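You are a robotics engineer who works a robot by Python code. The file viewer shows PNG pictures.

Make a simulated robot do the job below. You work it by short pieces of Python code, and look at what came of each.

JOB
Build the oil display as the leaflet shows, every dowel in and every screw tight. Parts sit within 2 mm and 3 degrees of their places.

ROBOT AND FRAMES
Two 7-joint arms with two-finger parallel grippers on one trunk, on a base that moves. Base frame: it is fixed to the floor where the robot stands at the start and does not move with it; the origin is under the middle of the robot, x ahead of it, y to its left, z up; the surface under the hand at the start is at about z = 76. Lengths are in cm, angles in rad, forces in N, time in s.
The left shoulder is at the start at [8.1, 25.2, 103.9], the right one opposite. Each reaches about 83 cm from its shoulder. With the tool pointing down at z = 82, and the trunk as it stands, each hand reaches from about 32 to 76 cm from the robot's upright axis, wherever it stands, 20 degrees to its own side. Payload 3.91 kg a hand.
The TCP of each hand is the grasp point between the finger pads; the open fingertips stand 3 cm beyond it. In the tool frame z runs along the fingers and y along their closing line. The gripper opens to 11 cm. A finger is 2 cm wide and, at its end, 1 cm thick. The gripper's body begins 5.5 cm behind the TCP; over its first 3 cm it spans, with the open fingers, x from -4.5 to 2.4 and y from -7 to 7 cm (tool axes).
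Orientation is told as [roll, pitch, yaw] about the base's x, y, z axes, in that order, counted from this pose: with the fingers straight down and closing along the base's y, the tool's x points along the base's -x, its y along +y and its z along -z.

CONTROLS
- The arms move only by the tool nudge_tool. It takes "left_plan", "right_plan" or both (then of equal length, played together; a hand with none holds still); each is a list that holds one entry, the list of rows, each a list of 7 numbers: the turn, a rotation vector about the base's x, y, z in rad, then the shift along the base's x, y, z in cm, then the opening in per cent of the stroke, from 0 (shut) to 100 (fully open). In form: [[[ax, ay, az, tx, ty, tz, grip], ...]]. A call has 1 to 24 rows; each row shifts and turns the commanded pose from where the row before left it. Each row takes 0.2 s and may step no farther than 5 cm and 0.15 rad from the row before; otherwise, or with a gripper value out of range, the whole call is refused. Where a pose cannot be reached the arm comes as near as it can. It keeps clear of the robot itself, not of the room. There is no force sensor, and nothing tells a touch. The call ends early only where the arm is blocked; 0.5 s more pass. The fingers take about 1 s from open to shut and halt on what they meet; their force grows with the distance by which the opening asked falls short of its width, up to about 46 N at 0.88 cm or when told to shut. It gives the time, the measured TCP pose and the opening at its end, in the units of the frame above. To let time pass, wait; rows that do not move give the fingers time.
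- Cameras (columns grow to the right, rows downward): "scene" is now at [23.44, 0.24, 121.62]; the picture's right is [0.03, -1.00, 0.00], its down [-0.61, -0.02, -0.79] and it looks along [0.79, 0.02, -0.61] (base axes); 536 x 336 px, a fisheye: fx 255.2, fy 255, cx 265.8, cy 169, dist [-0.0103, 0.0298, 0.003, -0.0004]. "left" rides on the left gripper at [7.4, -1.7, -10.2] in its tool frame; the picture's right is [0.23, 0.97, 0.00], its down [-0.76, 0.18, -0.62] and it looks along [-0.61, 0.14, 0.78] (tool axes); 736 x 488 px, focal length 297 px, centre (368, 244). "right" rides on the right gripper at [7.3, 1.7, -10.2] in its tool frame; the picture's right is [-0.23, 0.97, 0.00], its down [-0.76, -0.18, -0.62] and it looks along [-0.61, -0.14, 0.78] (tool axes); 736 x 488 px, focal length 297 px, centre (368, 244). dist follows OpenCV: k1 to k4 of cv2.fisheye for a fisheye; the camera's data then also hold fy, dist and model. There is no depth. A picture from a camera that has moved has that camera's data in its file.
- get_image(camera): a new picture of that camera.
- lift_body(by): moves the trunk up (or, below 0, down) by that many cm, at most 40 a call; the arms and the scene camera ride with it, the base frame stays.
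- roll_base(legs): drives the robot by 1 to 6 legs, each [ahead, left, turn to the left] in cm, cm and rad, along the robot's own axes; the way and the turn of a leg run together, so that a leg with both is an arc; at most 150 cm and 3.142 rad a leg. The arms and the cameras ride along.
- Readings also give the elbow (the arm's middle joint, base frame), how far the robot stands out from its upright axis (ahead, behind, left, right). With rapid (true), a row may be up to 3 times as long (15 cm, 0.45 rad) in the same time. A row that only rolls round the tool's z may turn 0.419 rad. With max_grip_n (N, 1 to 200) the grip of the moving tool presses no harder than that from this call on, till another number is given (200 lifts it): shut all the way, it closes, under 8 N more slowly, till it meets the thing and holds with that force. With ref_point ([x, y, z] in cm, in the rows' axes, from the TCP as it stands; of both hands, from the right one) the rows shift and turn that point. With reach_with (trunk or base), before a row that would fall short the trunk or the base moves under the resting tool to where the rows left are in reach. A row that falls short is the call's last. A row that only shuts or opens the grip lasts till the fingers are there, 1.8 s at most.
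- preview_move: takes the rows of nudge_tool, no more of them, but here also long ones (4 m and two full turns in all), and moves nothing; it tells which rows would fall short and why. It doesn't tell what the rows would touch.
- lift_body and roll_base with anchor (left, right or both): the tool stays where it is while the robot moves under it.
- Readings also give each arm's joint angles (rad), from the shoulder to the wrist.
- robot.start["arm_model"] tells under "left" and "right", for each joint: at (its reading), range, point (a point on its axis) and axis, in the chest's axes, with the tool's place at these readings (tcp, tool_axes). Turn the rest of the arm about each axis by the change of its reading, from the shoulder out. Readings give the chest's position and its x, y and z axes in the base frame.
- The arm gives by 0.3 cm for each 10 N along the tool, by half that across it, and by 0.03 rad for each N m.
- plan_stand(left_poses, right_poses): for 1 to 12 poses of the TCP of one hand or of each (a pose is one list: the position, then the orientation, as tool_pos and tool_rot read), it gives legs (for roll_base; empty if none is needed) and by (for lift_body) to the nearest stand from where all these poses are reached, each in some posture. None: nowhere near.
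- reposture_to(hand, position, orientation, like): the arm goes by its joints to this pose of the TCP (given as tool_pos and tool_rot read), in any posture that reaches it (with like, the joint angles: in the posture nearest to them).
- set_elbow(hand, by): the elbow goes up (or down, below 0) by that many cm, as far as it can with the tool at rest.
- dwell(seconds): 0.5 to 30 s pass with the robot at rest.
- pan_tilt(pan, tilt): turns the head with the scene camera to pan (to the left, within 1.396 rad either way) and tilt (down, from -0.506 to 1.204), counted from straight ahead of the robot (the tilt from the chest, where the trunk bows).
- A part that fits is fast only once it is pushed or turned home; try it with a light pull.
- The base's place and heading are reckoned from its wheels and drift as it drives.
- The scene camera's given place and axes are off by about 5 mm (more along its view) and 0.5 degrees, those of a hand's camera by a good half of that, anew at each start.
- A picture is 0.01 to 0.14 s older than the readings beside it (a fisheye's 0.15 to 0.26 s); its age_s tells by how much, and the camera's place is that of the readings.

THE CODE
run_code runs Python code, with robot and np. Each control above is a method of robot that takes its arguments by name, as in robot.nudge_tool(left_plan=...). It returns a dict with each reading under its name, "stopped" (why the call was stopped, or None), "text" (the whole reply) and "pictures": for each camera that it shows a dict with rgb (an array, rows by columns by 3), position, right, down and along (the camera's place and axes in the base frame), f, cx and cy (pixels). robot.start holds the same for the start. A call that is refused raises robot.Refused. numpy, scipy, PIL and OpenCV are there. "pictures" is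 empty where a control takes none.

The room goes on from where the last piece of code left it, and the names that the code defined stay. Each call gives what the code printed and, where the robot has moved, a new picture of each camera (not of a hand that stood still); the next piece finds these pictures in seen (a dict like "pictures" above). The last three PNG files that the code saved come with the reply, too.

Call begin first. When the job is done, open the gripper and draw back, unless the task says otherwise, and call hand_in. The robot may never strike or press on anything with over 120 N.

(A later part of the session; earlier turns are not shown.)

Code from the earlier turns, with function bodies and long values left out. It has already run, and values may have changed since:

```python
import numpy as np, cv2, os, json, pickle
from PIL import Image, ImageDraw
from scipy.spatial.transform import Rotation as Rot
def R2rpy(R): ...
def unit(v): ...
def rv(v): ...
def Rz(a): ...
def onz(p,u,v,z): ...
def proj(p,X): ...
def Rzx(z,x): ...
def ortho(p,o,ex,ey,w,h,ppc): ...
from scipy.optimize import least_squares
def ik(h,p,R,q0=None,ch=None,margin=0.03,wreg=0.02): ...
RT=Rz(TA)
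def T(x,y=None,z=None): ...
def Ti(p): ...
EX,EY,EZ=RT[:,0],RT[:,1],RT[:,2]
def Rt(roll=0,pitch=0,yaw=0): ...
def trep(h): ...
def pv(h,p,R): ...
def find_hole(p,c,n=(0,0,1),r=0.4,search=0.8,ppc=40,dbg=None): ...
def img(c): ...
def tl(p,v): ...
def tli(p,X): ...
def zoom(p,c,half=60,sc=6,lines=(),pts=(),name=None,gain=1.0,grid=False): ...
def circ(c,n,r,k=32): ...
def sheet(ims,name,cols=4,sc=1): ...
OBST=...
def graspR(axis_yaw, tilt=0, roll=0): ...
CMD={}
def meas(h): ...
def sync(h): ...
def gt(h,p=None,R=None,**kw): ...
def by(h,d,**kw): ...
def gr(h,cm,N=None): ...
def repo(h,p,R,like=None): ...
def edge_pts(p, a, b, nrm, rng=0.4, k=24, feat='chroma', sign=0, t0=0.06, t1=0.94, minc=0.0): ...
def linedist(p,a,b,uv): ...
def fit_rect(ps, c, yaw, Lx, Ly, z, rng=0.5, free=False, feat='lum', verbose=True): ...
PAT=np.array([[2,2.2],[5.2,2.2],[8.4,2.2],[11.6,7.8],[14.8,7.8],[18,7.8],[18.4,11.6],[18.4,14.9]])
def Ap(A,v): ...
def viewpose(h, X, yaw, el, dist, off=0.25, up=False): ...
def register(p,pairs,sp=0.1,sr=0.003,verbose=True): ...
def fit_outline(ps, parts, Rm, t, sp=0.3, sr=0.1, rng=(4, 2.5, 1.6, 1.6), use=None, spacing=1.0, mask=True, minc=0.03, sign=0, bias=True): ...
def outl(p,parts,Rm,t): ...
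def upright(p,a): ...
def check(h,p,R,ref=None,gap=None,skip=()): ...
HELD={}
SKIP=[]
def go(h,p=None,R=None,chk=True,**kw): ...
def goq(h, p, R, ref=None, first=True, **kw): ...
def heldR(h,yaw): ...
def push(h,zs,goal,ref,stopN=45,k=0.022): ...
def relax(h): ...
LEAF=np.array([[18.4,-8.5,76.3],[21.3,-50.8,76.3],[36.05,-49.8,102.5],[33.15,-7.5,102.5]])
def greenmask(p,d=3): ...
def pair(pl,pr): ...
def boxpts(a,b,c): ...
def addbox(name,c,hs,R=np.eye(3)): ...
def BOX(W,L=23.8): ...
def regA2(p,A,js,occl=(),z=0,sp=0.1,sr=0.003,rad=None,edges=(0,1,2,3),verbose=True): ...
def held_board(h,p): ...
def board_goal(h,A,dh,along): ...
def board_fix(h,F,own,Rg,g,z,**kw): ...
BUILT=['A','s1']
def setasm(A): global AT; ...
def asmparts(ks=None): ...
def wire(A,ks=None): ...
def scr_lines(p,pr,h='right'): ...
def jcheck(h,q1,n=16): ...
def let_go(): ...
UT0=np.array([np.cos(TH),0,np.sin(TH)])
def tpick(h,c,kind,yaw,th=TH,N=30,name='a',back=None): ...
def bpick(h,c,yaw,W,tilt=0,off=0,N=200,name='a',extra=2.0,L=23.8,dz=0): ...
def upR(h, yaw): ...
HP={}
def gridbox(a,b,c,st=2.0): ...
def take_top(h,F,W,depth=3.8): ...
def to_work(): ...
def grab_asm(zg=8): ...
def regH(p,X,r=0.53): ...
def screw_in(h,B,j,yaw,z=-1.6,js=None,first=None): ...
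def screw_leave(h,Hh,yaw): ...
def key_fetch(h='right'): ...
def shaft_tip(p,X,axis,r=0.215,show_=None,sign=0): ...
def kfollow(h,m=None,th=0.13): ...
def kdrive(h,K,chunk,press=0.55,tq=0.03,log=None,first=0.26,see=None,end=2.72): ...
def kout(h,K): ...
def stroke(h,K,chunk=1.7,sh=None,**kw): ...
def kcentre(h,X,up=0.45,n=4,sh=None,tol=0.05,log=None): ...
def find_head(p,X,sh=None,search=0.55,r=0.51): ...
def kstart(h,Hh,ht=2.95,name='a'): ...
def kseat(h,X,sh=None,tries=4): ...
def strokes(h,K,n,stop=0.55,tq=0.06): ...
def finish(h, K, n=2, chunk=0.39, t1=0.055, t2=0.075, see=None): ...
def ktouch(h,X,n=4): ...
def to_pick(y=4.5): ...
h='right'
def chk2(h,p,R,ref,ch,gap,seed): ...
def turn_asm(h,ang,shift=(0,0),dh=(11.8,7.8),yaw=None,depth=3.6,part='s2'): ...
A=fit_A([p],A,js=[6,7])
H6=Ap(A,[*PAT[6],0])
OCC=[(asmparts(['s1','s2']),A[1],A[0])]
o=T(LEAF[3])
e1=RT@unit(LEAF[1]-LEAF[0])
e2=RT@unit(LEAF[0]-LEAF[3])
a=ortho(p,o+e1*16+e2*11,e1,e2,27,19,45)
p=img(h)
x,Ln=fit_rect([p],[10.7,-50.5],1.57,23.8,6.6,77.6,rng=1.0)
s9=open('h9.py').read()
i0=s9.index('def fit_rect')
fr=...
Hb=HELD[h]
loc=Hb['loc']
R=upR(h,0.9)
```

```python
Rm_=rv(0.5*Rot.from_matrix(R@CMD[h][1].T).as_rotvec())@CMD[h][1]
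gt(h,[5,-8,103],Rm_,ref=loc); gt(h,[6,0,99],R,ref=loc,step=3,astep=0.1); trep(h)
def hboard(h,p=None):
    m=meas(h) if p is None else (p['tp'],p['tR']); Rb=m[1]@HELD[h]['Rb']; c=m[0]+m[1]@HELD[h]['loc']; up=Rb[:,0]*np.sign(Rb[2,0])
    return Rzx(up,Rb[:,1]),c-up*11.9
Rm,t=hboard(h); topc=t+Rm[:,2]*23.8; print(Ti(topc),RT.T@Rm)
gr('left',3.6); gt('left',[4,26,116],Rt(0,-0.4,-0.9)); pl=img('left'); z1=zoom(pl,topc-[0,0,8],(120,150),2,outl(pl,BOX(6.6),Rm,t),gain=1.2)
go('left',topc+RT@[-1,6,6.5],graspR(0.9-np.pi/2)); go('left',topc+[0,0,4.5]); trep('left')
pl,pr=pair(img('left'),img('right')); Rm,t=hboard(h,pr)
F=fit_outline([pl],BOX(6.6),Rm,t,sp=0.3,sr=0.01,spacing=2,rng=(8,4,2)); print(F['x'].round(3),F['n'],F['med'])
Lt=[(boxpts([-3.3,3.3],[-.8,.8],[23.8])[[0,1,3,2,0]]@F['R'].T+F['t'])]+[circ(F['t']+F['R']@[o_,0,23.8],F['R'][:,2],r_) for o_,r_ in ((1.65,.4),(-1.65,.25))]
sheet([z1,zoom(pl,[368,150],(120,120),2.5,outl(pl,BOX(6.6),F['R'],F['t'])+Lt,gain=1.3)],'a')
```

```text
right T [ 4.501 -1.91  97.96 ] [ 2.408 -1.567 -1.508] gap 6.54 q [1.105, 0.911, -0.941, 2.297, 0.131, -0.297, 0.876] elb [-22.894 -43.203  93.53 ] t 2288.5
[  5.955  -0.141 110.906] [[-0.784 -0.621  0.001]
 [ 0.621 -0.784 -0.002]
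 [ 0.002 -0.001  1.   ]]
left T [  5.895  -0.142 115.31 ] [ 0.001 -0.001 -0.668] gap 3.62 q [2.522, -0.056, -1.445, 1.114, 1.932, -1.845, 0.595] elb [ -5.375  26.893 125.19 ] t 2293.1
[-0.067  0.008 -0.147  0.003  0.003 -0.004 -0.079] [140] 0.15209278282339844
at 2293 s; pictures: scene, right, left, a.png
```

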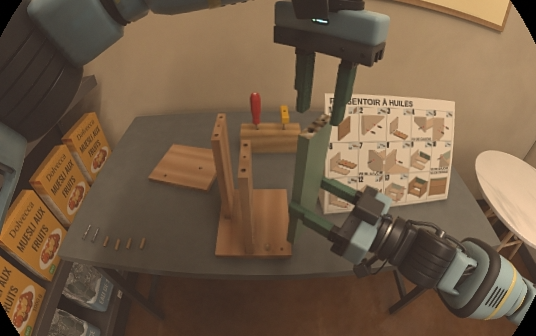

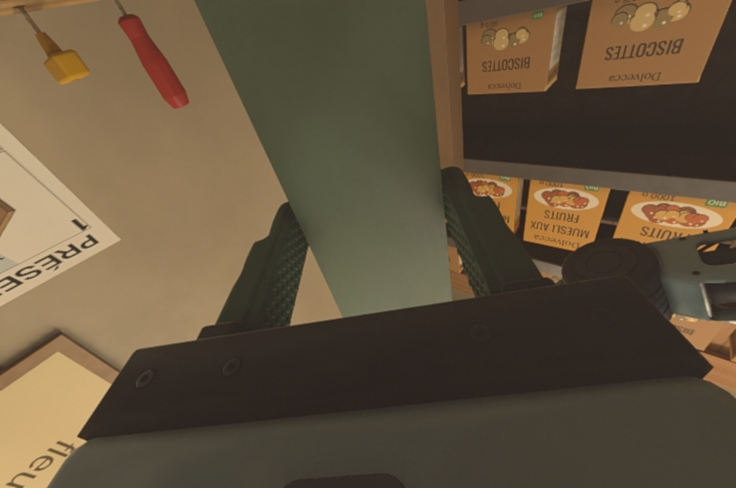

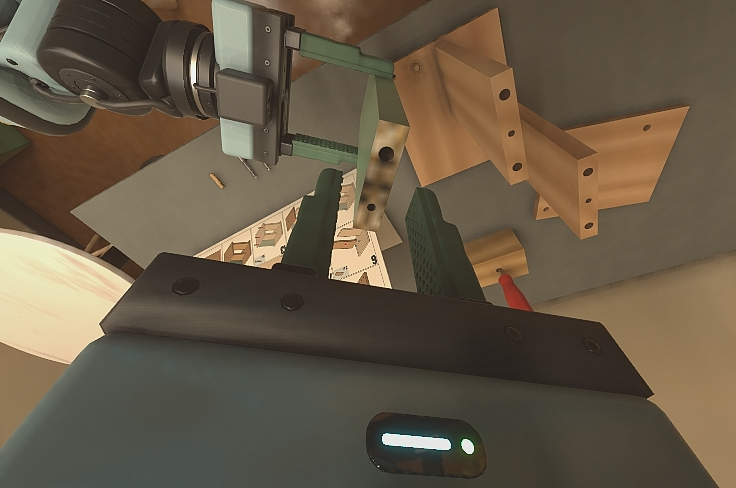

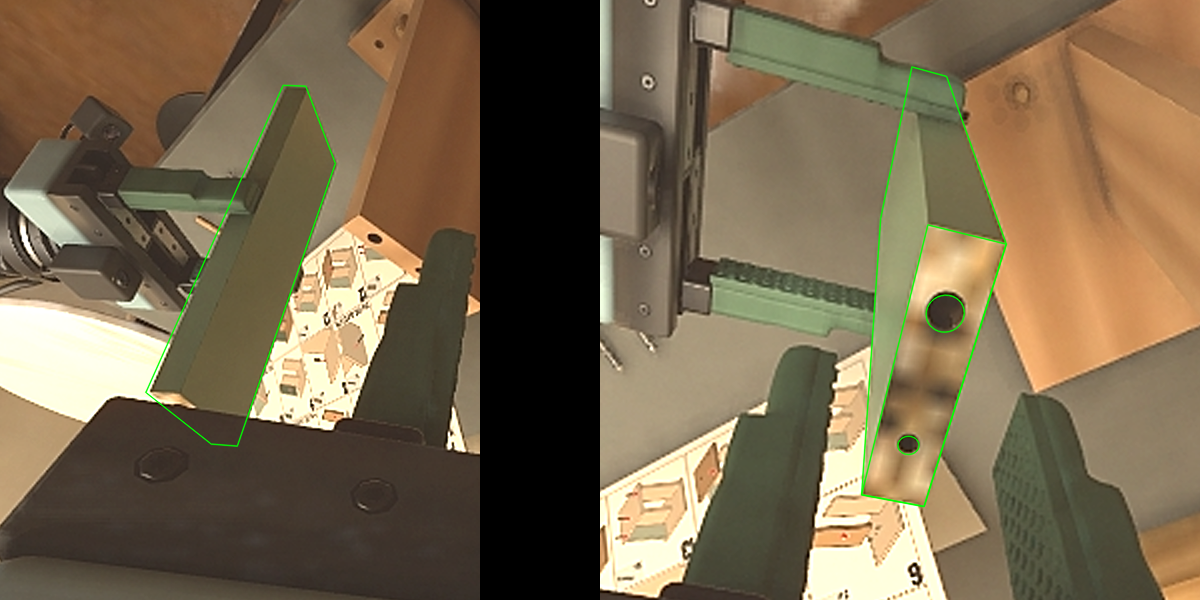

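```python
s30=open('h30.py').read(); i0=s30.index('def take_top'); tt=s30[i0:s30.index('def gap_from')]
tt=tt.replace('depth=3.8)','depth=3.8,off=0)').replace("ref=np.array([0,YOFF[h],0])","ref=np.array([-off,YOFF[h],0])")
open('h31.py','a').write('\n'+tt); exec(tt)
take_top('left',F,6.6,off=1.5); print(HELD['left']); trep('right')
by('right',[-2,-4,0])
h='left'; bot=HELD[h]['bot']; Rg,g=board_goal(h,A,(18.4,13.25),'h'); Rr=Rg@HELD[h]['Rl'].T; print(R2rpy(RT.T@Rr),check(h,g+[0,0,2.2],Rr,bot),check(h,g,Rr,bot))
print('dowel hole at (d,h)',((g+Rr@[1,0,0]*1.65-A[0])@A[1]).round(2))
X=Ap(A,[18.4,12.5,2])
for yaw,el,d in ((0.75,0.35,24),(0.9,0.35,26),(1.3,0.35,26),(0.5,0.35,22)):
    p_,R_=viewpose('right',X,yaw,el,d); print(yaw,Ti(p_).round(1),check('right',p_,R_,gap=0))
```

```text
gap 1.57 (array([-0.125, -0.02 ,  0.025]), array([-0.   , -0.002, -0.001])) (array([-0.004, -0.042,  0.073]), array([-0.001, -0.003,  0.001]))
{'kind': 'top', 'Rl': array([[ 1.   ,  0.   , -0.001],
       [ 0.   , -1.   ,  0.   ],
       [-0.001,  0.   , -1.   ]]), 'bot': array([-1.549,  0.   , 20.056]), 'W': 6.6}
right T [ 1.99  -4.917 97.89 ] [-2.233 -1.568  3.132] gap 8.6 q [0.988, 1.037, -0.843, 2.382, 0.103, -0.241, 0.918] elb [-26.05  -45.787  94.98 ] t 2298.5
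[-0.    -0.001 -1.57 ] (np.float64(2.2989904821864162e-05), (2.1, 's2', 'finger'), array([ 2.24,  0.19, -1.55,  1.5 ,  1.73, -1.64, -0.23])) (np.float64(2.297157603845597e-05), (1.9, 's2', 'body'), array([ 2.22,  0.19, -1.58,  1.52,  1.7 , -1.6 , -0.23]))
dowel hole at (d,h) [18.4 11.6 -0. ]
0.75 [ 1.1 -3.2 88.5] (np.float64(0.0004468038917259535), (9.8, 'A', 'finger'), array([ 1.12,  0.85, -0.98,  2.41,  0.51, -1.01,  0.61]))
0.9 [ 1.3 -5.5 89.2] (np.float64(0.0001190550149678927), (11.1, 'A', 'finger'), array([ 1.18,  0.99, -0.98,  2.37,  0.79, -0.81,  0.38]))
1.3 [ 5.9 -7.1 89.2] (np.float64(0.00023445458351162264), (10.1, 'table', 'cam'), array([ 1.19,  0.88, -0.79,  2.  ,  1.58, -0.93, -0.58]))
0.5 [ 0.9 -0.4 87.8] (np.float64(5.818982970006196e-05), (8.2, 's2', 'finger'), array([ 1.05,  0.62, -1.01,  2.42,  0.16, -1.34,  0.8 ]))
at 2299 s; pictures: scene, right, left
```

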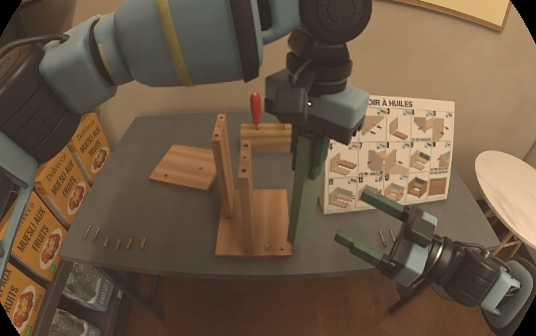

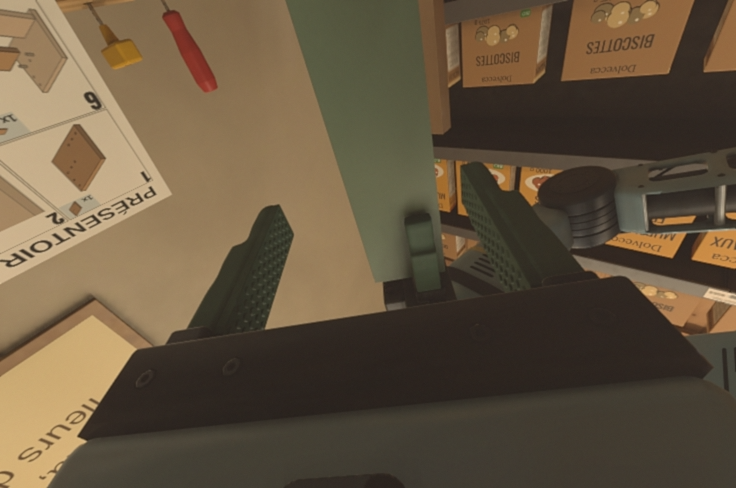

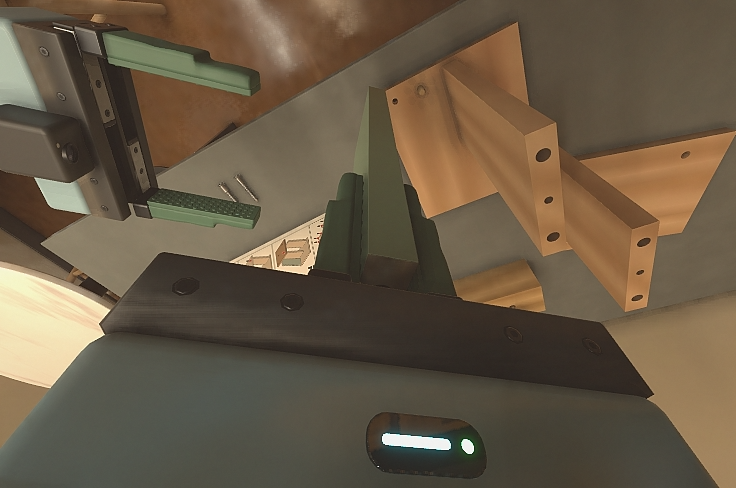

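```python
gr('right',0); go(h,g+[0,0,9],Rr,ref=bot); go(h,g+[0,0,2.8],ref=bot,step=2)
V=[viewpose('right',X,1.4,0.35,24),viewpose('right',X,0.65,0.35,23)]
def meas_rail(views,name='a'):
    ps=[]
    for v in views:
        if v is not None: go('right',*v)
        pl,pr=pair(img('left'),img('right')); parts=BOX(6.6); Rm,t=held_board('left',pl); ps.append(regA2(pr,A,[7],[(parts,Rm,t)]+OCC))
    own=regA2(pl,A,[7],[(parts,Rm,t)]+OCC); Rm,t=held_board('left',own); allp=ps+[own]
    F=fit_outline(ps,parts,Rm,t,sp=0.15,sr=[0.004,0.004,0.01],spacing=1.5,rng=(4,2.5,1.8),use=lambda k,X:X[2]<12)
    Rg,g=board_goal('left',A,(18.4,13.25),'h'); er=Rot.from_matrix(F['R']@Rg.T).as_rotvec()@A[1]; sg=np.sign(Rg[:,0]@A[1][:,1])
    print('dowel hole off',((F['t']-F['R'][:,0]*sg*1.65-H6)@A[1]).round(3),'rot',er.round(4),'fit',F['x'].round(3),F['n'],round(F['med'],2))
    if name: sheet([upright(p,zoom(p,g+[0,0,2],(70,55),3.6,outl(p,parts,F['R'],F['t'])+[Ap(A,[[0,0,0],[20,0,0],[20,17,0],[0,17,0],[0,0,0]]),circ(H6+[0,0,1.8],EZ,0.4)],gain=1.4)) for p in allp],name)
    return F,own,Rg,g
go('right',V[0][0]+RT@[-2,-2,4],V[0][1]); F,own,Rg,g=meas_rail(V)
```

```text
reg right [7] [20, 24, 20] [ 0.08  0.09 -0.08] [-0.001 -0.    -0.   ] med 0.09
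 reg right [7] [7, 21, 24, 8] [ 0.18  0.02 -0.1 ] [-0.     0.    -0.001] med 0.09
 reg left [] [17, 9] [ 0.1   0.02 -0.02] [-0.    -0.002  0.   ] med 0.11
dowel hole off [0.025 0.025 2.878] rot [-0.003  0.001  0.011] fit [ 0.018  0.065  0.152 -0.001 -0.002  0.009 -0.587 -0.788] [181, 208] 0.09
at 2309 s; pictures: scene, right, left, a.png
```

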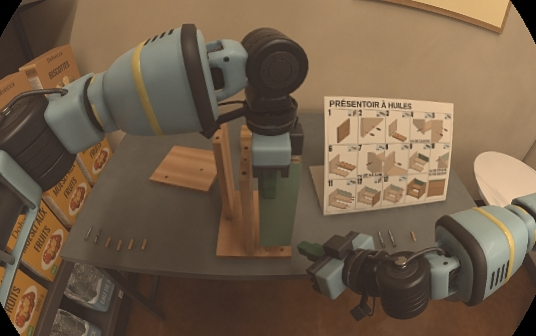

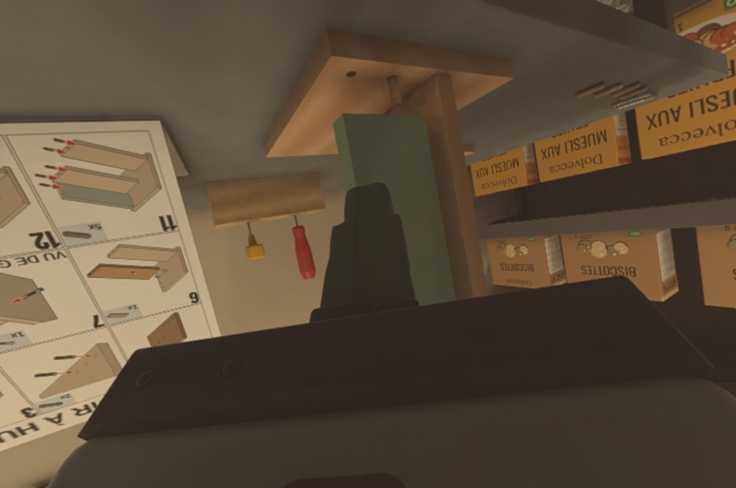

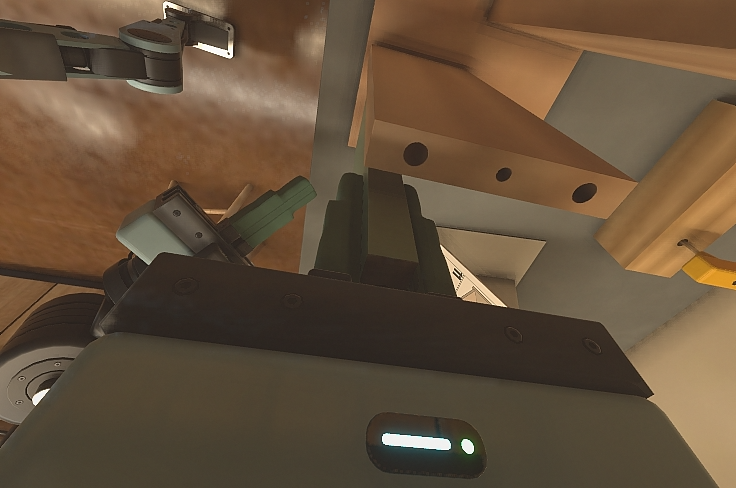

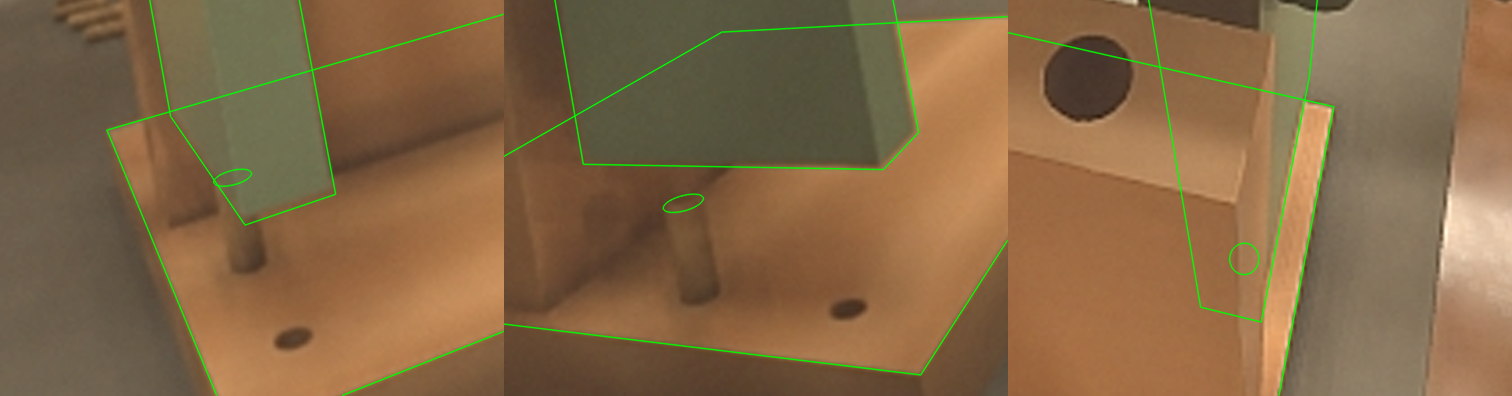

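```python
bot=board_fix(h,F,own,Rg,g,2.1,free=False); F,own,Rg,g=meas_rail([None,V[0]])
e=(F['t']-g)*[1,1,0]; print(e@A[1])
if np.linalg.norm(e)>0.07: bot=board_fix(h,F,own,Rg,g,2.05,free=False); F,own,Rg,g=meas_rail([None,V[1]]); e=(F['t']-g)*[1,1,0]
if np.linalg.norm(e)<0.1:
    bot=tli(own,F['t']); G=CMD[h][0]+CMD[h][1]@bot-[0,0,(F['t']-g)[2]]-e*0.5; SKIP[:]=['A','d6','s2','s1']
    o=push(h,[1.75,1.5,1.2,0.8],G,bot,25,k=0.03)
    if o[-1][1]<1.5: o=push(h,[0.3,-0.3,-0.8,-1.3,-1.7,-2.0],G,bot,68,k=0.03)
    relax(h); F,own,Rg,g=meas_rail([V[0],V[1]],name='b')
```

```text
reg right [7] [7, 21, 24, 9] [ 0.18  0.06 -0.07] [-0.     0.     0.001] med 0.11
 reg right [7] [17, 24, 20] [ 0.02  0.08 -0.3 ] [-0.001  0.002 -0.   ] med 0.11
 reg left [] [15, 9] [ 0.02  0.   -0.32] [ 0. -0. -0.] med 0.07
dowel hole off [ 0.053 -0.021  1.748] rot [-0.002 -0.003  0.007] fit [ 0.088  0.001  0.151  0.001 -0.001  0.015 -0.893 -0.833] [183, 176] 0.08
[ 0.041 -0.021  0.   ]
  cmd 1.75 at 1.65  -3 N [-0.09 -0.04];  cmd 1.50 at 1.43  -2 N [-0.04 -0.02];  cmd 1.20 at 1.24  1 N [-0.1  -0.07];  cmd 0.80 at 1.06  8 N [-0.14 -0.12];
  cmd 0.30 at 0.81  16 N [-0.07 -0.2 ];  cmd -0.30 at 0.52  27 N [-0.02 -0.07];  cmd -0.80 at 0.33  37 N [-0.14 -0.21];  cmd -1.30 at 0.26  51 N [-0.12 -0.13];  cmd -1.70 at -0.06  54 N [-0.07 -0.08];  cmd -2.00 at -0.24  58 N [-0.1  -0.07];
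 reg right [] [19, 22, 20] [ 0.12  0.16 -0.01] [-0.002  0.     0.001] med 0.11
 reg right [] [7, 21, 21, 6] [ 0.11  0.04 -0.  ] [ 0.    -0.001  0.   ] med 0.09
 reg left [] [14, 9] [-0.   -0.   -0.02] [ 0.     0.001 -0.   ] med 0.07
dowel hole off [ 0.049  0.046 -0.144] rot [-0.001 -0.003  0.025] fit [ 0.056  0.034 -0.188 -0.001  0.001  0.032 -1.51  -1.132] [171, 232] 0.09
at 2319 s; pictures: scene, left, a.png, b.png
```

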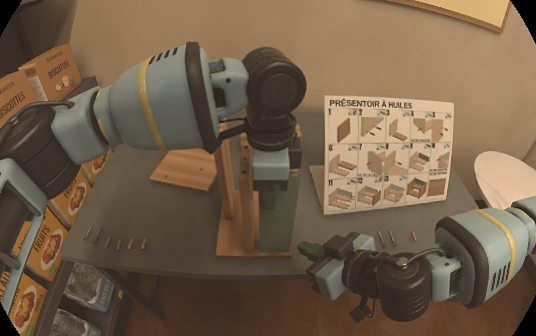

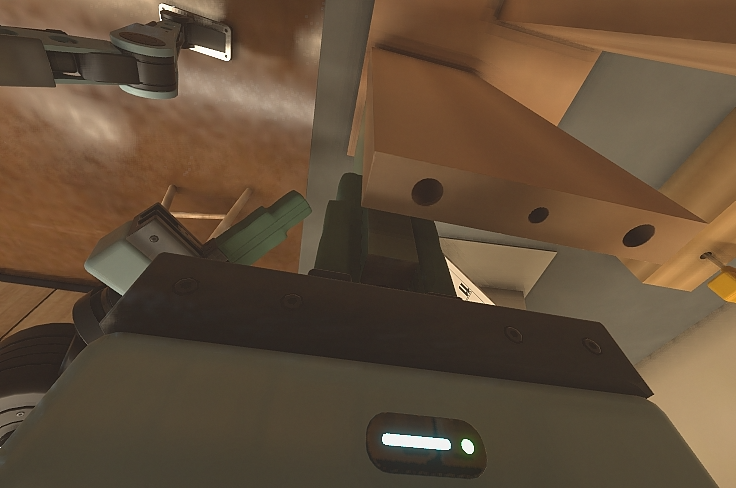

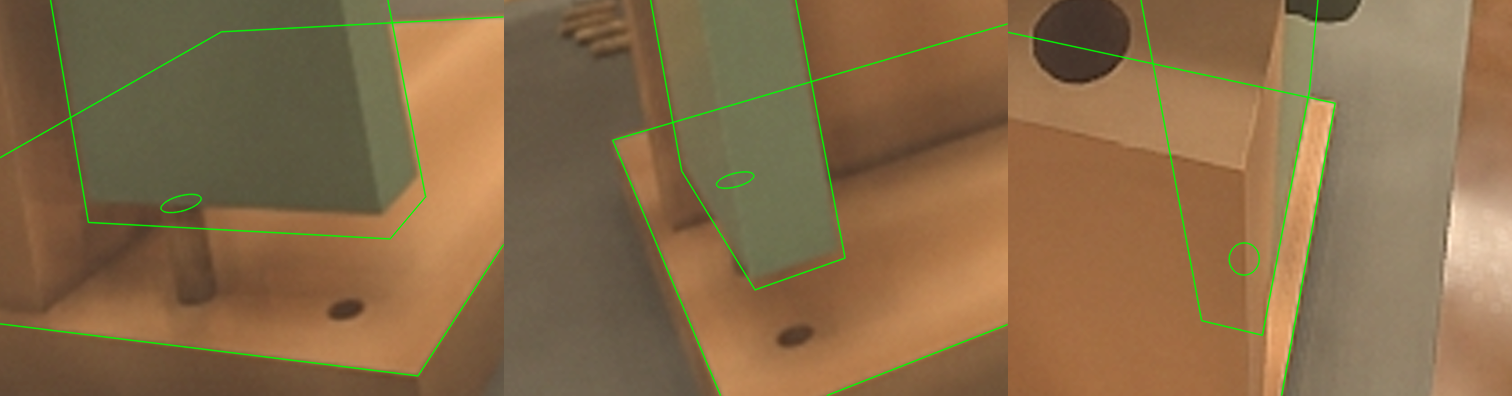

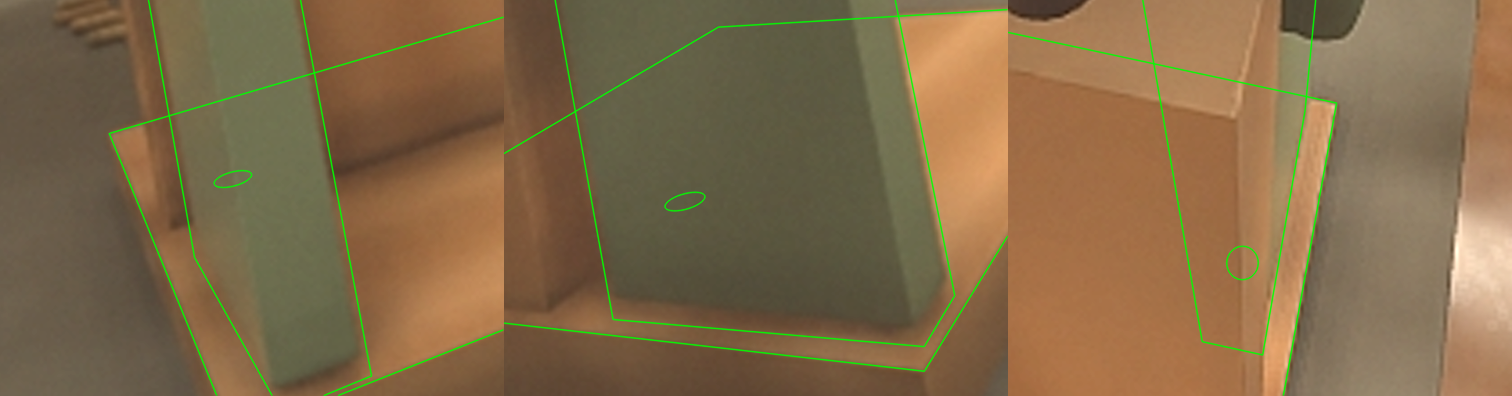

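```python
z=(lambda m:(m[0]+m[1]@bot-G)[2])(meas(h)); print(z)
o=push(h,[z-0.8,z-1.6,z-2.0,z-2.3,z-2.6,z-2.8],G,bot,72,k=0.03); relax(h)
def rail_pose(ps,z0=0.1,name='a'):
    Rg=A[1]@Rz(np.pi/2); g=Ap(A,[18.4,13.25,z0]); x=np.zeros(4)
    # wide face and narrow face as two parts would hide the inner edge, so fit the edges as lines
    C=lambda x:(lambda R,t:[t+R@[a,b,0] for a,b in((-3.3,-.8),(3.3,-.8),(3.3,.8),(-3.3,.8))])(Rz(x[3])@Rg,g+A[1]@x[:3])
    for it in range(2):
        c=C(x); E=[]
        for p in ps:
            cen=np.mean(c,0); vis=[(p['position']-(c[i]+c[(i+1)%4])/2)@((c[i]+c[(i+1)%4])/2-cen)>0 for i in range(4)]
            for i in range(4):
                if vis[i]: E.append((p,i,'b',edge_pts(p,c[i],c[(i+1)%4],EZ,0.45 if it==0 else 0.25,feat='green',sign=1)))
                if vis[i] or vis[i-1]:
                    n=unit(np.cross(c[i]-p['position'],EZ)); inner=vis[i] and vis[i-1]
                    E.append((p,i,'v',edge_pts(p,c[i]+EZ*0.6,c[i]+EZ*5,n,0.25,feat='lum' if inner else 'green',sign=0)))
        E=[e for e in E if len(e[3])>5]
        f=least_squares(lambda x:(lambda c:np.concatenate([linedist(p,c[i],c[(i+1)%4] if k=='b' else c[i]+EZ*5,uv) for p,i,k,uv in E]))(C(x)),x,loss='cauchy',f_scale=0.5); x=f.x
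    c=C(x); print('rail (d,h,z,yaw)',(x+[0,0,z0,0]).round(3),'med',np.median(abs(f.fun)).round(2))
    if name: sheet([upright(p,zoom(p,g+[0,0,2],(70,55),4.5,[np.array(c+[c[0]])]+[np.array([q,q+EZ*6]) for q in c],gain=1.5)) for p in ps],name)
    return x+[0,0,z0,0]
def two_views():
    ps=[]
    for v in V[::-1]:
        go('right',*v); pl,pr=pair(img('left'),img('right')); q=regA2(pr,A,[],[(asmparts(['s1','s2','rail']),A[1],A[0])]); ps.append(q)
    return ps
ps=two_views(); xr=rail_pose(ps)
```

```text
-0.2158044602343665
  cmd -1.02 at -0.22  26 N [ 0.03 -0.07];  cmd -1.82 at -0.31  50 N [-0.08 -0.1 ];  cmd -2.22 at -0.25  65 N [-0.09 -0.16];  cmd -2.52 at -0.40  70 N [-0.09 -0.19];  cmd -2.82 at -0.40  80 N [-0.06 -0.19];
 reg right [] [7, 21, 22, 7] [ 0.03  0.03 -0.09] [-0.    -0.    -0.001] med 0.12
 reg right [] [18, 22, 20] [0.01 0.12 0.02] [-0.     0.    -0.001] med 0.11
rail (d,h,z,yaw) [-0.014  0.016  0.058 -0.015] med 0.23
at 2325 s; pictures: scene, right, a.png
```

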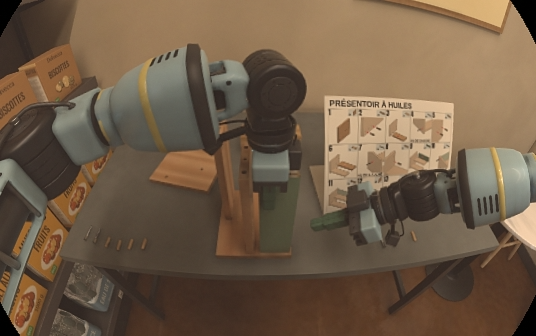

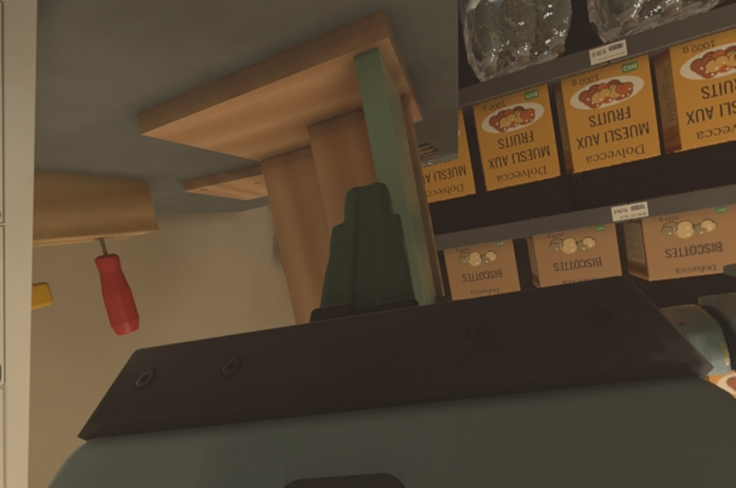

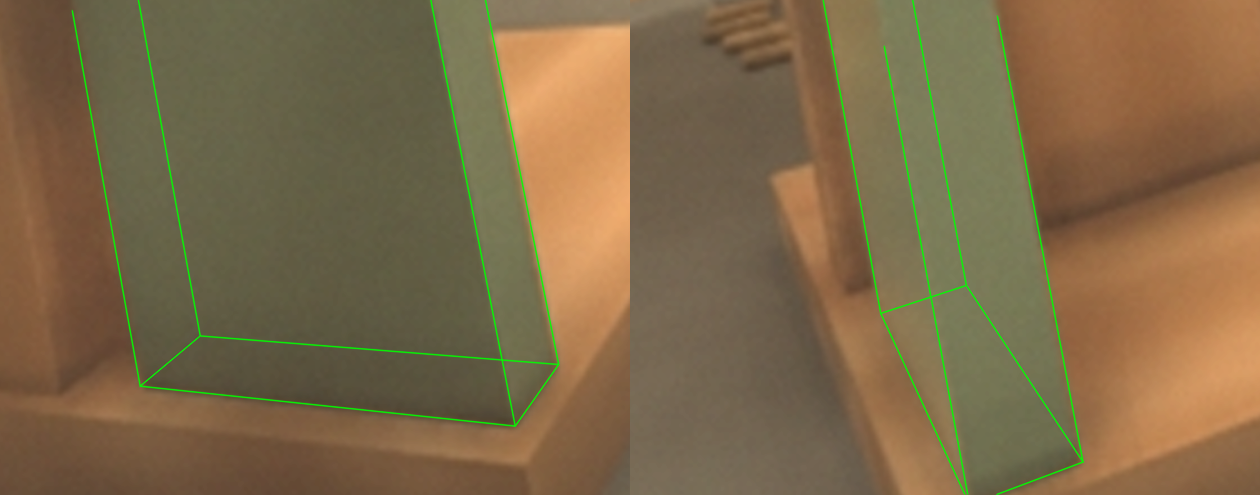

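```python
gr(h,2.0); gr(h,3.4); HP.pop(h); HELD.pop(h); sync(h); BUILT[:]=['A','s1','s2','rail']; OBST.pop('d6'); setasm(A); SKIP[:]=['rail']
by(h,[0,0,8],step=2); SKIP[:]=[]; by(h,[4,2,4]); p=img(h); by(h,[2,0,5]); p2=img(h)
src='''
ERAD=[.4,.25,.4,.4,.25,.4,.4,.25]
def top_holes(p,A,z=23.8,js=range(8),search=0.6):
    o={}; M=greenmask(p)
    for j in js:
        X=Ap(A,[*PAT[j],z]); uv=proj(p,X)
        if not(8<uv[0]<728 and 8<uv[1]<480) or M[int(uv[1])-6:int(uv[1])+7,int(uv[0])-7:int(uv[0])+8].any(): continue
        d=find_hole(p,X,r=ERAD[j],search=search)
        if d and d['score']>0.18 and d['rms']<0.035 and abs(d['r']-ERAD[j])<0.06: o[j]=d
    return o
def top_report(ps,A):
    O=[(p,j,d['uv']) for p in ps for j,d in top_holes(p,A).items()]; res={}
    for p in ps:
        D=top_holes(p,A); S=[j for j in D if j<6]
        if len(S)<3: continue
        q=register(p,[(Ap(A,[*PAT[j],23.8]),D[j]['uv']) for j in S],sp=0.3,sr=0.003)
        print({j:((onz(q,*D[j]['uv'],101.4)-A[0])@A[1]-[*PAT[j],23.8])[:2].round(2).tolist() for j in D})
'''
open('h32.py','w').write(src); exec(src)
top_report([p,p2],A); zoom(p2,[400,150],(200,150),2.2,wire(A),name='a')
```

```text
reg left 6 [ 0.04 -0.1  -0.02] [-0.    -0.    -0.001] rms 0.04
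{0: [0.0, -0.0], 1: [0.0, 0.0], 2: [-0.0, 0.0], 3: [-0.0, -0.0], 4: [0.0, 0.0], 5: [0.0, -0.0]}
 reg left 6 [ 0.06 -0.09  0.03] [-0.    -0.    -0.002] rms 0.04
{0: [0.0, -0.01], 1: [-0.0, 0.0], 2: [-0.0, 0.0], 3: [0.0, -0.0], 4: [0.0, 0.0], 5: [0.0, 0.0], 6: [-0.01, 0.02], 7: [0.03, 0.01]}
at 2330 s; pictures: scene, left, a.png
```

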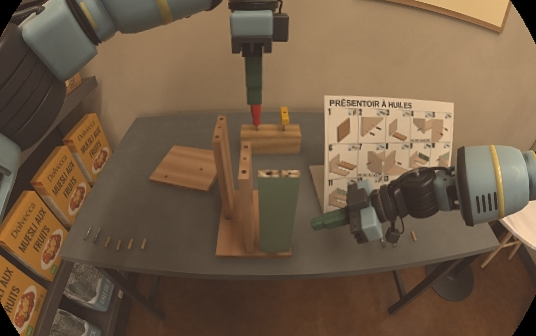

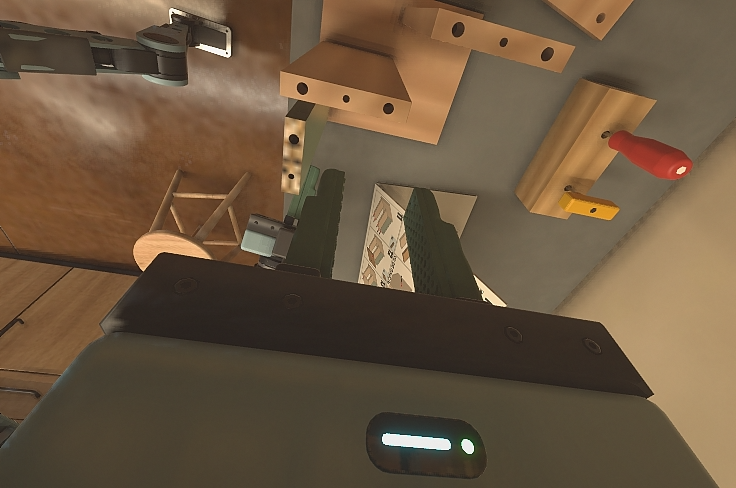

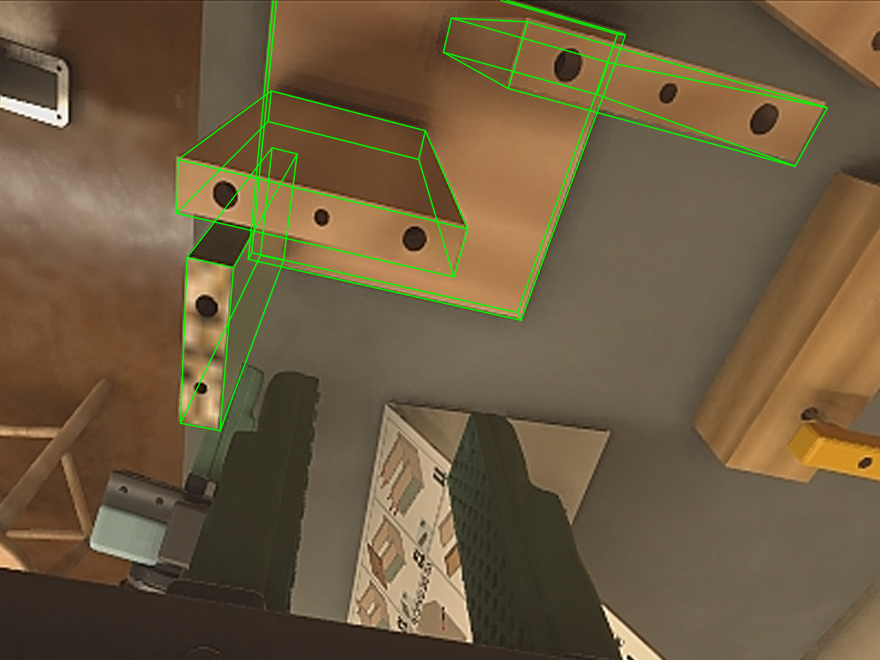

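```python
gt('left',[6,22,116],Rt(0,-0.3,-0.6)); gt('left',[2,31,114],Rt(0,-0.4,0)); h='right'
by(h,[-3,-4,8]); gt(h,[3,-8,108],Rt(0,-0.3,0.6)); A=turn_asm(h,np.pi/2,yaw=0,dh=(12.2,7.8)); print(Ti(A[0]))
gt(h,[6,-12,108],Rt(0,-0.3,0.8)); gt(h,[2,-21,98],Rt(0,-0.4,0.5)); tpick(h,[9.7,-22.7],'s',0.0,name='c')
by(h,[-3,0,10]); goq(h,T(3,-14,106),heldR(h,0.0),ref=HELD[h]['tip']); p=img(h); zoom(p,tl(p,HELD[h]['tip']),(30,36),8,scr_lines(p,p),gain=1.5,name='b',grid=True); print(proj(p,tl(p,HELD[h]['tip'])))
```

```text
REACH right 4 6 2.8 [ 2.97  0.75 -2.4   2.05 -0.84  0.69  3.  ] to [  3.  -8. 108.]
Traceback (most recent call last):
  File "code219", line 2, in <module>
    by(h,[-3,-4,8]); gt(h,[3,-8,108],Rt(0,-0.3,0.6)); A=turn_asm(h,np.pi/2,yaw=0,dh=(12.2,7.8)); print(Ti(A[0]))
                     ~~^^^^^^^^^^^^^^^^^^^^^^^^^^^^^
Halt
at 2334 s; pictures: scene, right, left
```

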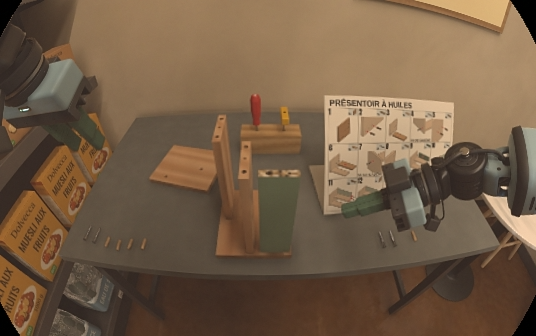

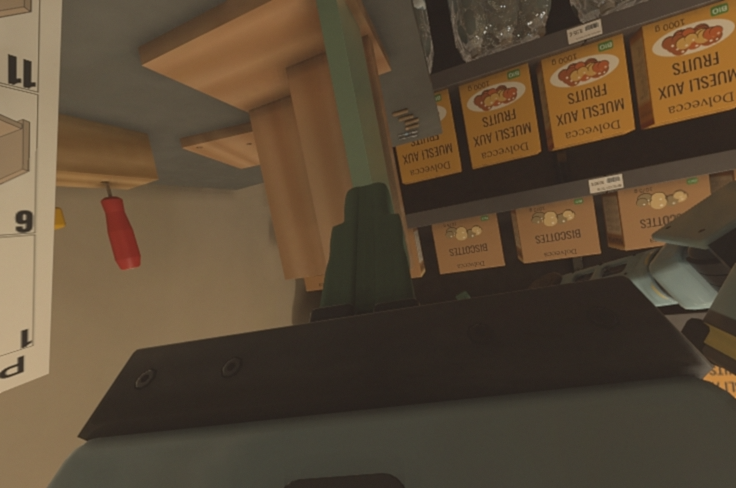

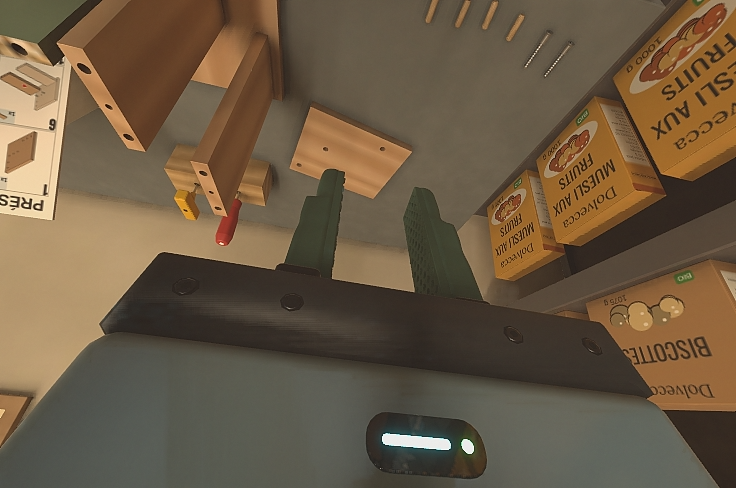

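```python
trep(h); print(pv(h,[3,-8,108],Rt(0,-0.3,0.6))[:300])
q,e=ik(h,T(3,-10,106),Rt(0,-0.3,0.6),[2.2,0.6,-1.4,1.8,1.6,-1.7,0.5]); print(q,e,jcheck(h,q))
```

```text
right T [ 4.549 -9.537 96.53 ] [ 0.002 -0.972  1.397] gap 0.03 q [2.709, 0.913, -2.512, 2.033, -0.134, 0.449, 1.604] elb [-17.806 -43.723 122.2  ] t 2334.3
right hand would fall short: row 1 (row 1: joint 1, 7 at its end (1 is at the shoulder); short by 6.0 cm and 0.524 rad; another posture of the arm reaches the last pose; with reach_with the robot looks for a place from which the rows are in reach)
[ 2.205  0.814 -1.298  2.092  1.645 -1.609  0.68 ] 1.1433461276290988e-05 (4.7, 'rail', 'finger', np.float64(0.13))
at 2334 s; pictures: scene
```

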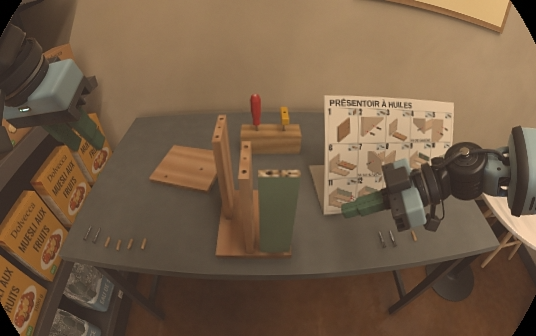

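```python
by(h,[-3,-8,3]); Pq=T(0,-20,108); Rq=Rt(0,-0.3,0.6)
q,e=ik(h,Pq,Rq,[2.2,0.8,-1.3,2.0,1.6,-1.7,0.5]); c=jcheck(h,q); print(q,e,c)
if c[0]>5:
    repo(h,Pq,Rq,like=q); gt(h,[5,-6,109]); A=turn_asm(h,np.pi/2,yaw=0,dh=(12.2,7.8)); print(Ti(A[0]))
    gt(h,[6,-12,108],Rt(0,-0.3,0.8)); gt(h,[2,-21,98],Rt(0,-0.4,0.5)); tpick(h,[9.7,-22.7],'s',0.0,name='c')
    by(h,[-3,0,10]); goq(h,T(3,-14,106),heldR(h,0.0),ref=HELD[h]['tip']); p=img(h); zoom(p,tl(p,HELD[h]['tip']),(30,36),8,scr_lines(p,p),gain=1.5,name='b',grid=True); print(proj(p,tl(p,HELD[h]['tip'])))
```

```text
[ 2.211  1.12  -1.2    2.163  1.767 -1.671  0.467] 9.176984009589377e-06 (13.3, 'rail', 'finger', np.float64(0.13))
[-0.149 -0.006  0.063 -0.001  0.003 -0.002  0.088] [414] 0.12012449944631355
gap 1.59 (array([ 0.075, -0.016,  0.106]), array([ 0.   , -0.001,  0.003]))
(2.5, 'Bflat')
down -0.01 (array([-0.038,  0.014,  0.246]), array([ 0.   , -0.001, -0.002]))
[ 6.055 22.04  77.6  ]
{'c': array([  9.45, -22.75,  76.4 ]), 'yaw': np.float64(0.025), 'score': np.float32(0.336)}
gap 0.52 0.52
DEV right [  2.059  -6.332 -13.567] [ 0.003 -0.081  0.01 ] ['right hand out of reach, approached as far as the arm can: row 2 (row 2: joint 4 at its end (1 is at the shoulder); short by 1.2 cm and 0.0 rad)']
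right T [  2.9   -20.382  97.89 ] [ 0.004 -0.802  0.008] gap 0.52 q [1.632, 1.201, -1.098, 2.512, 0.775, -1.447, 1.227] elb [-22.776 -48.468 106.52 ] t 2375.3
Traceback (most recent call last):
  File "code221", line 6, in <module>
    by(h,[-3,0,10]); goq(h,T(3,-14,106),heldR(h,0.0),ref=HELD[h]['tip']); p=img(h); zoom(p,tl(p,HELD[h]['tip']),(30,36),8,scr_lines(p,p),gain=1.5,name='b',grid=True); print(proj(p,tl(p,HELD[h]['tip'])))
                     ~~~^^^^^^^^^^^^^^^^^^^^^^^^^^^^^^^^^^^^^^^^^^^^^^^^
Halt
at 2375 s; pictures: scene, right, a.png, c.png
```

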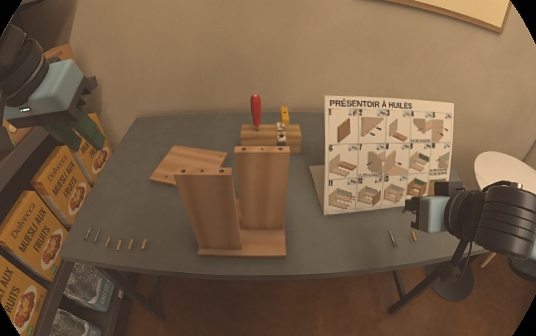

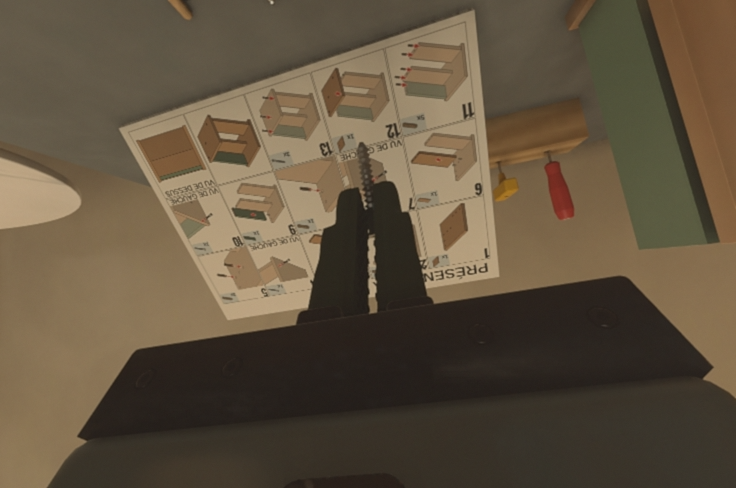

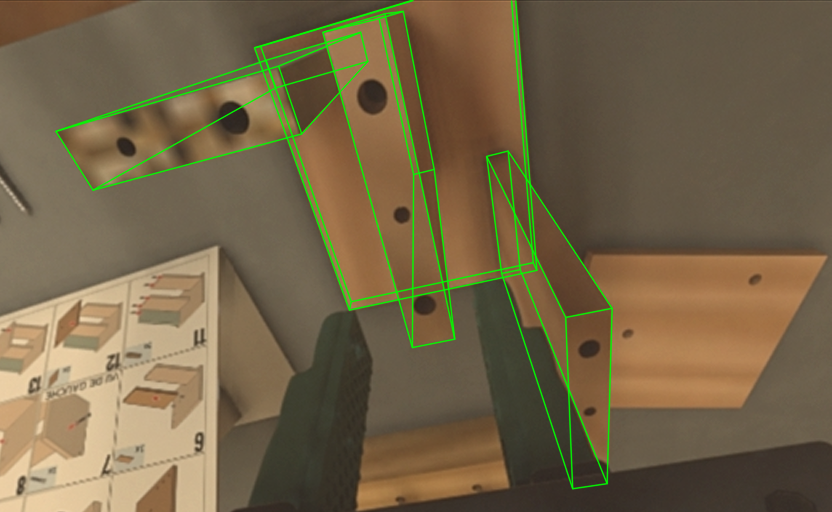

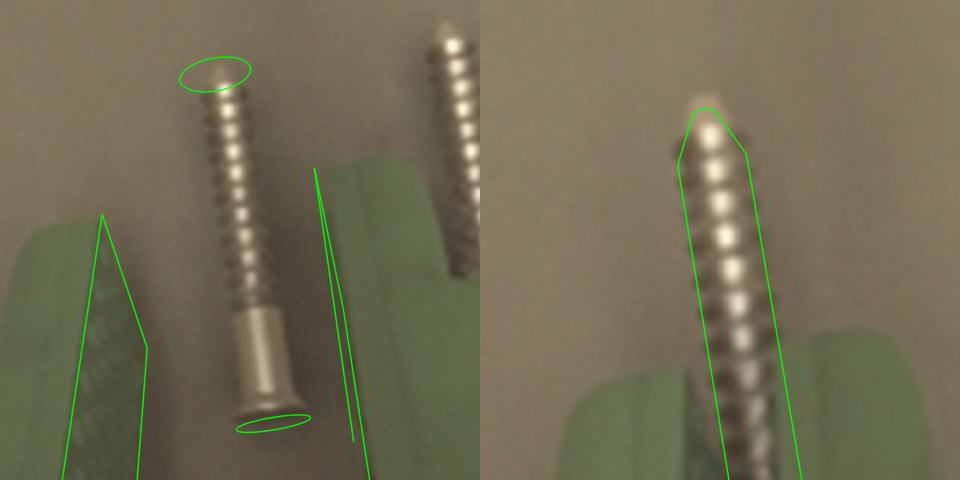

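```python
HELD[h]['tip']=HELD[h]['tip']+UT0*0.13+[0,0.02,0]; p=img(h); zoom(p,tl(p,HELD[h]['tip']),(30,36),8,scr_lines(p,p),gain=1.5,name='c',grid=True)
gt(h,[3,-19,106],Rt(0,-0.4,0)); to_work(); grab_asm(zg=8.5)
```

```text
chest [-39.851   7.128 119.99 ]
base (array([-13.669,   2.692]), np.float64(-0.018298577970298935)) took 2.6
reloc [-0.101  0.387  0.004] 758 med 0.23
(8.9, 'store', 'upper', np.float64(1.0))
[-1.092 -0.058  1.132 -0.004  0.014  0.006 -1.533] [124] 0.1001444651829786
Traceback (most recent call last):
  File "code222", line 2, in <module>
    gt(h,[3,-19,106],Rt(0,-0.4,0)); to_work(); grab_asm(zg=8.5)
                                               ~~~~~~~~^^^^^^^^
Halt
at 2392 s; pictures: scene, right, left, c.png, a.png
```

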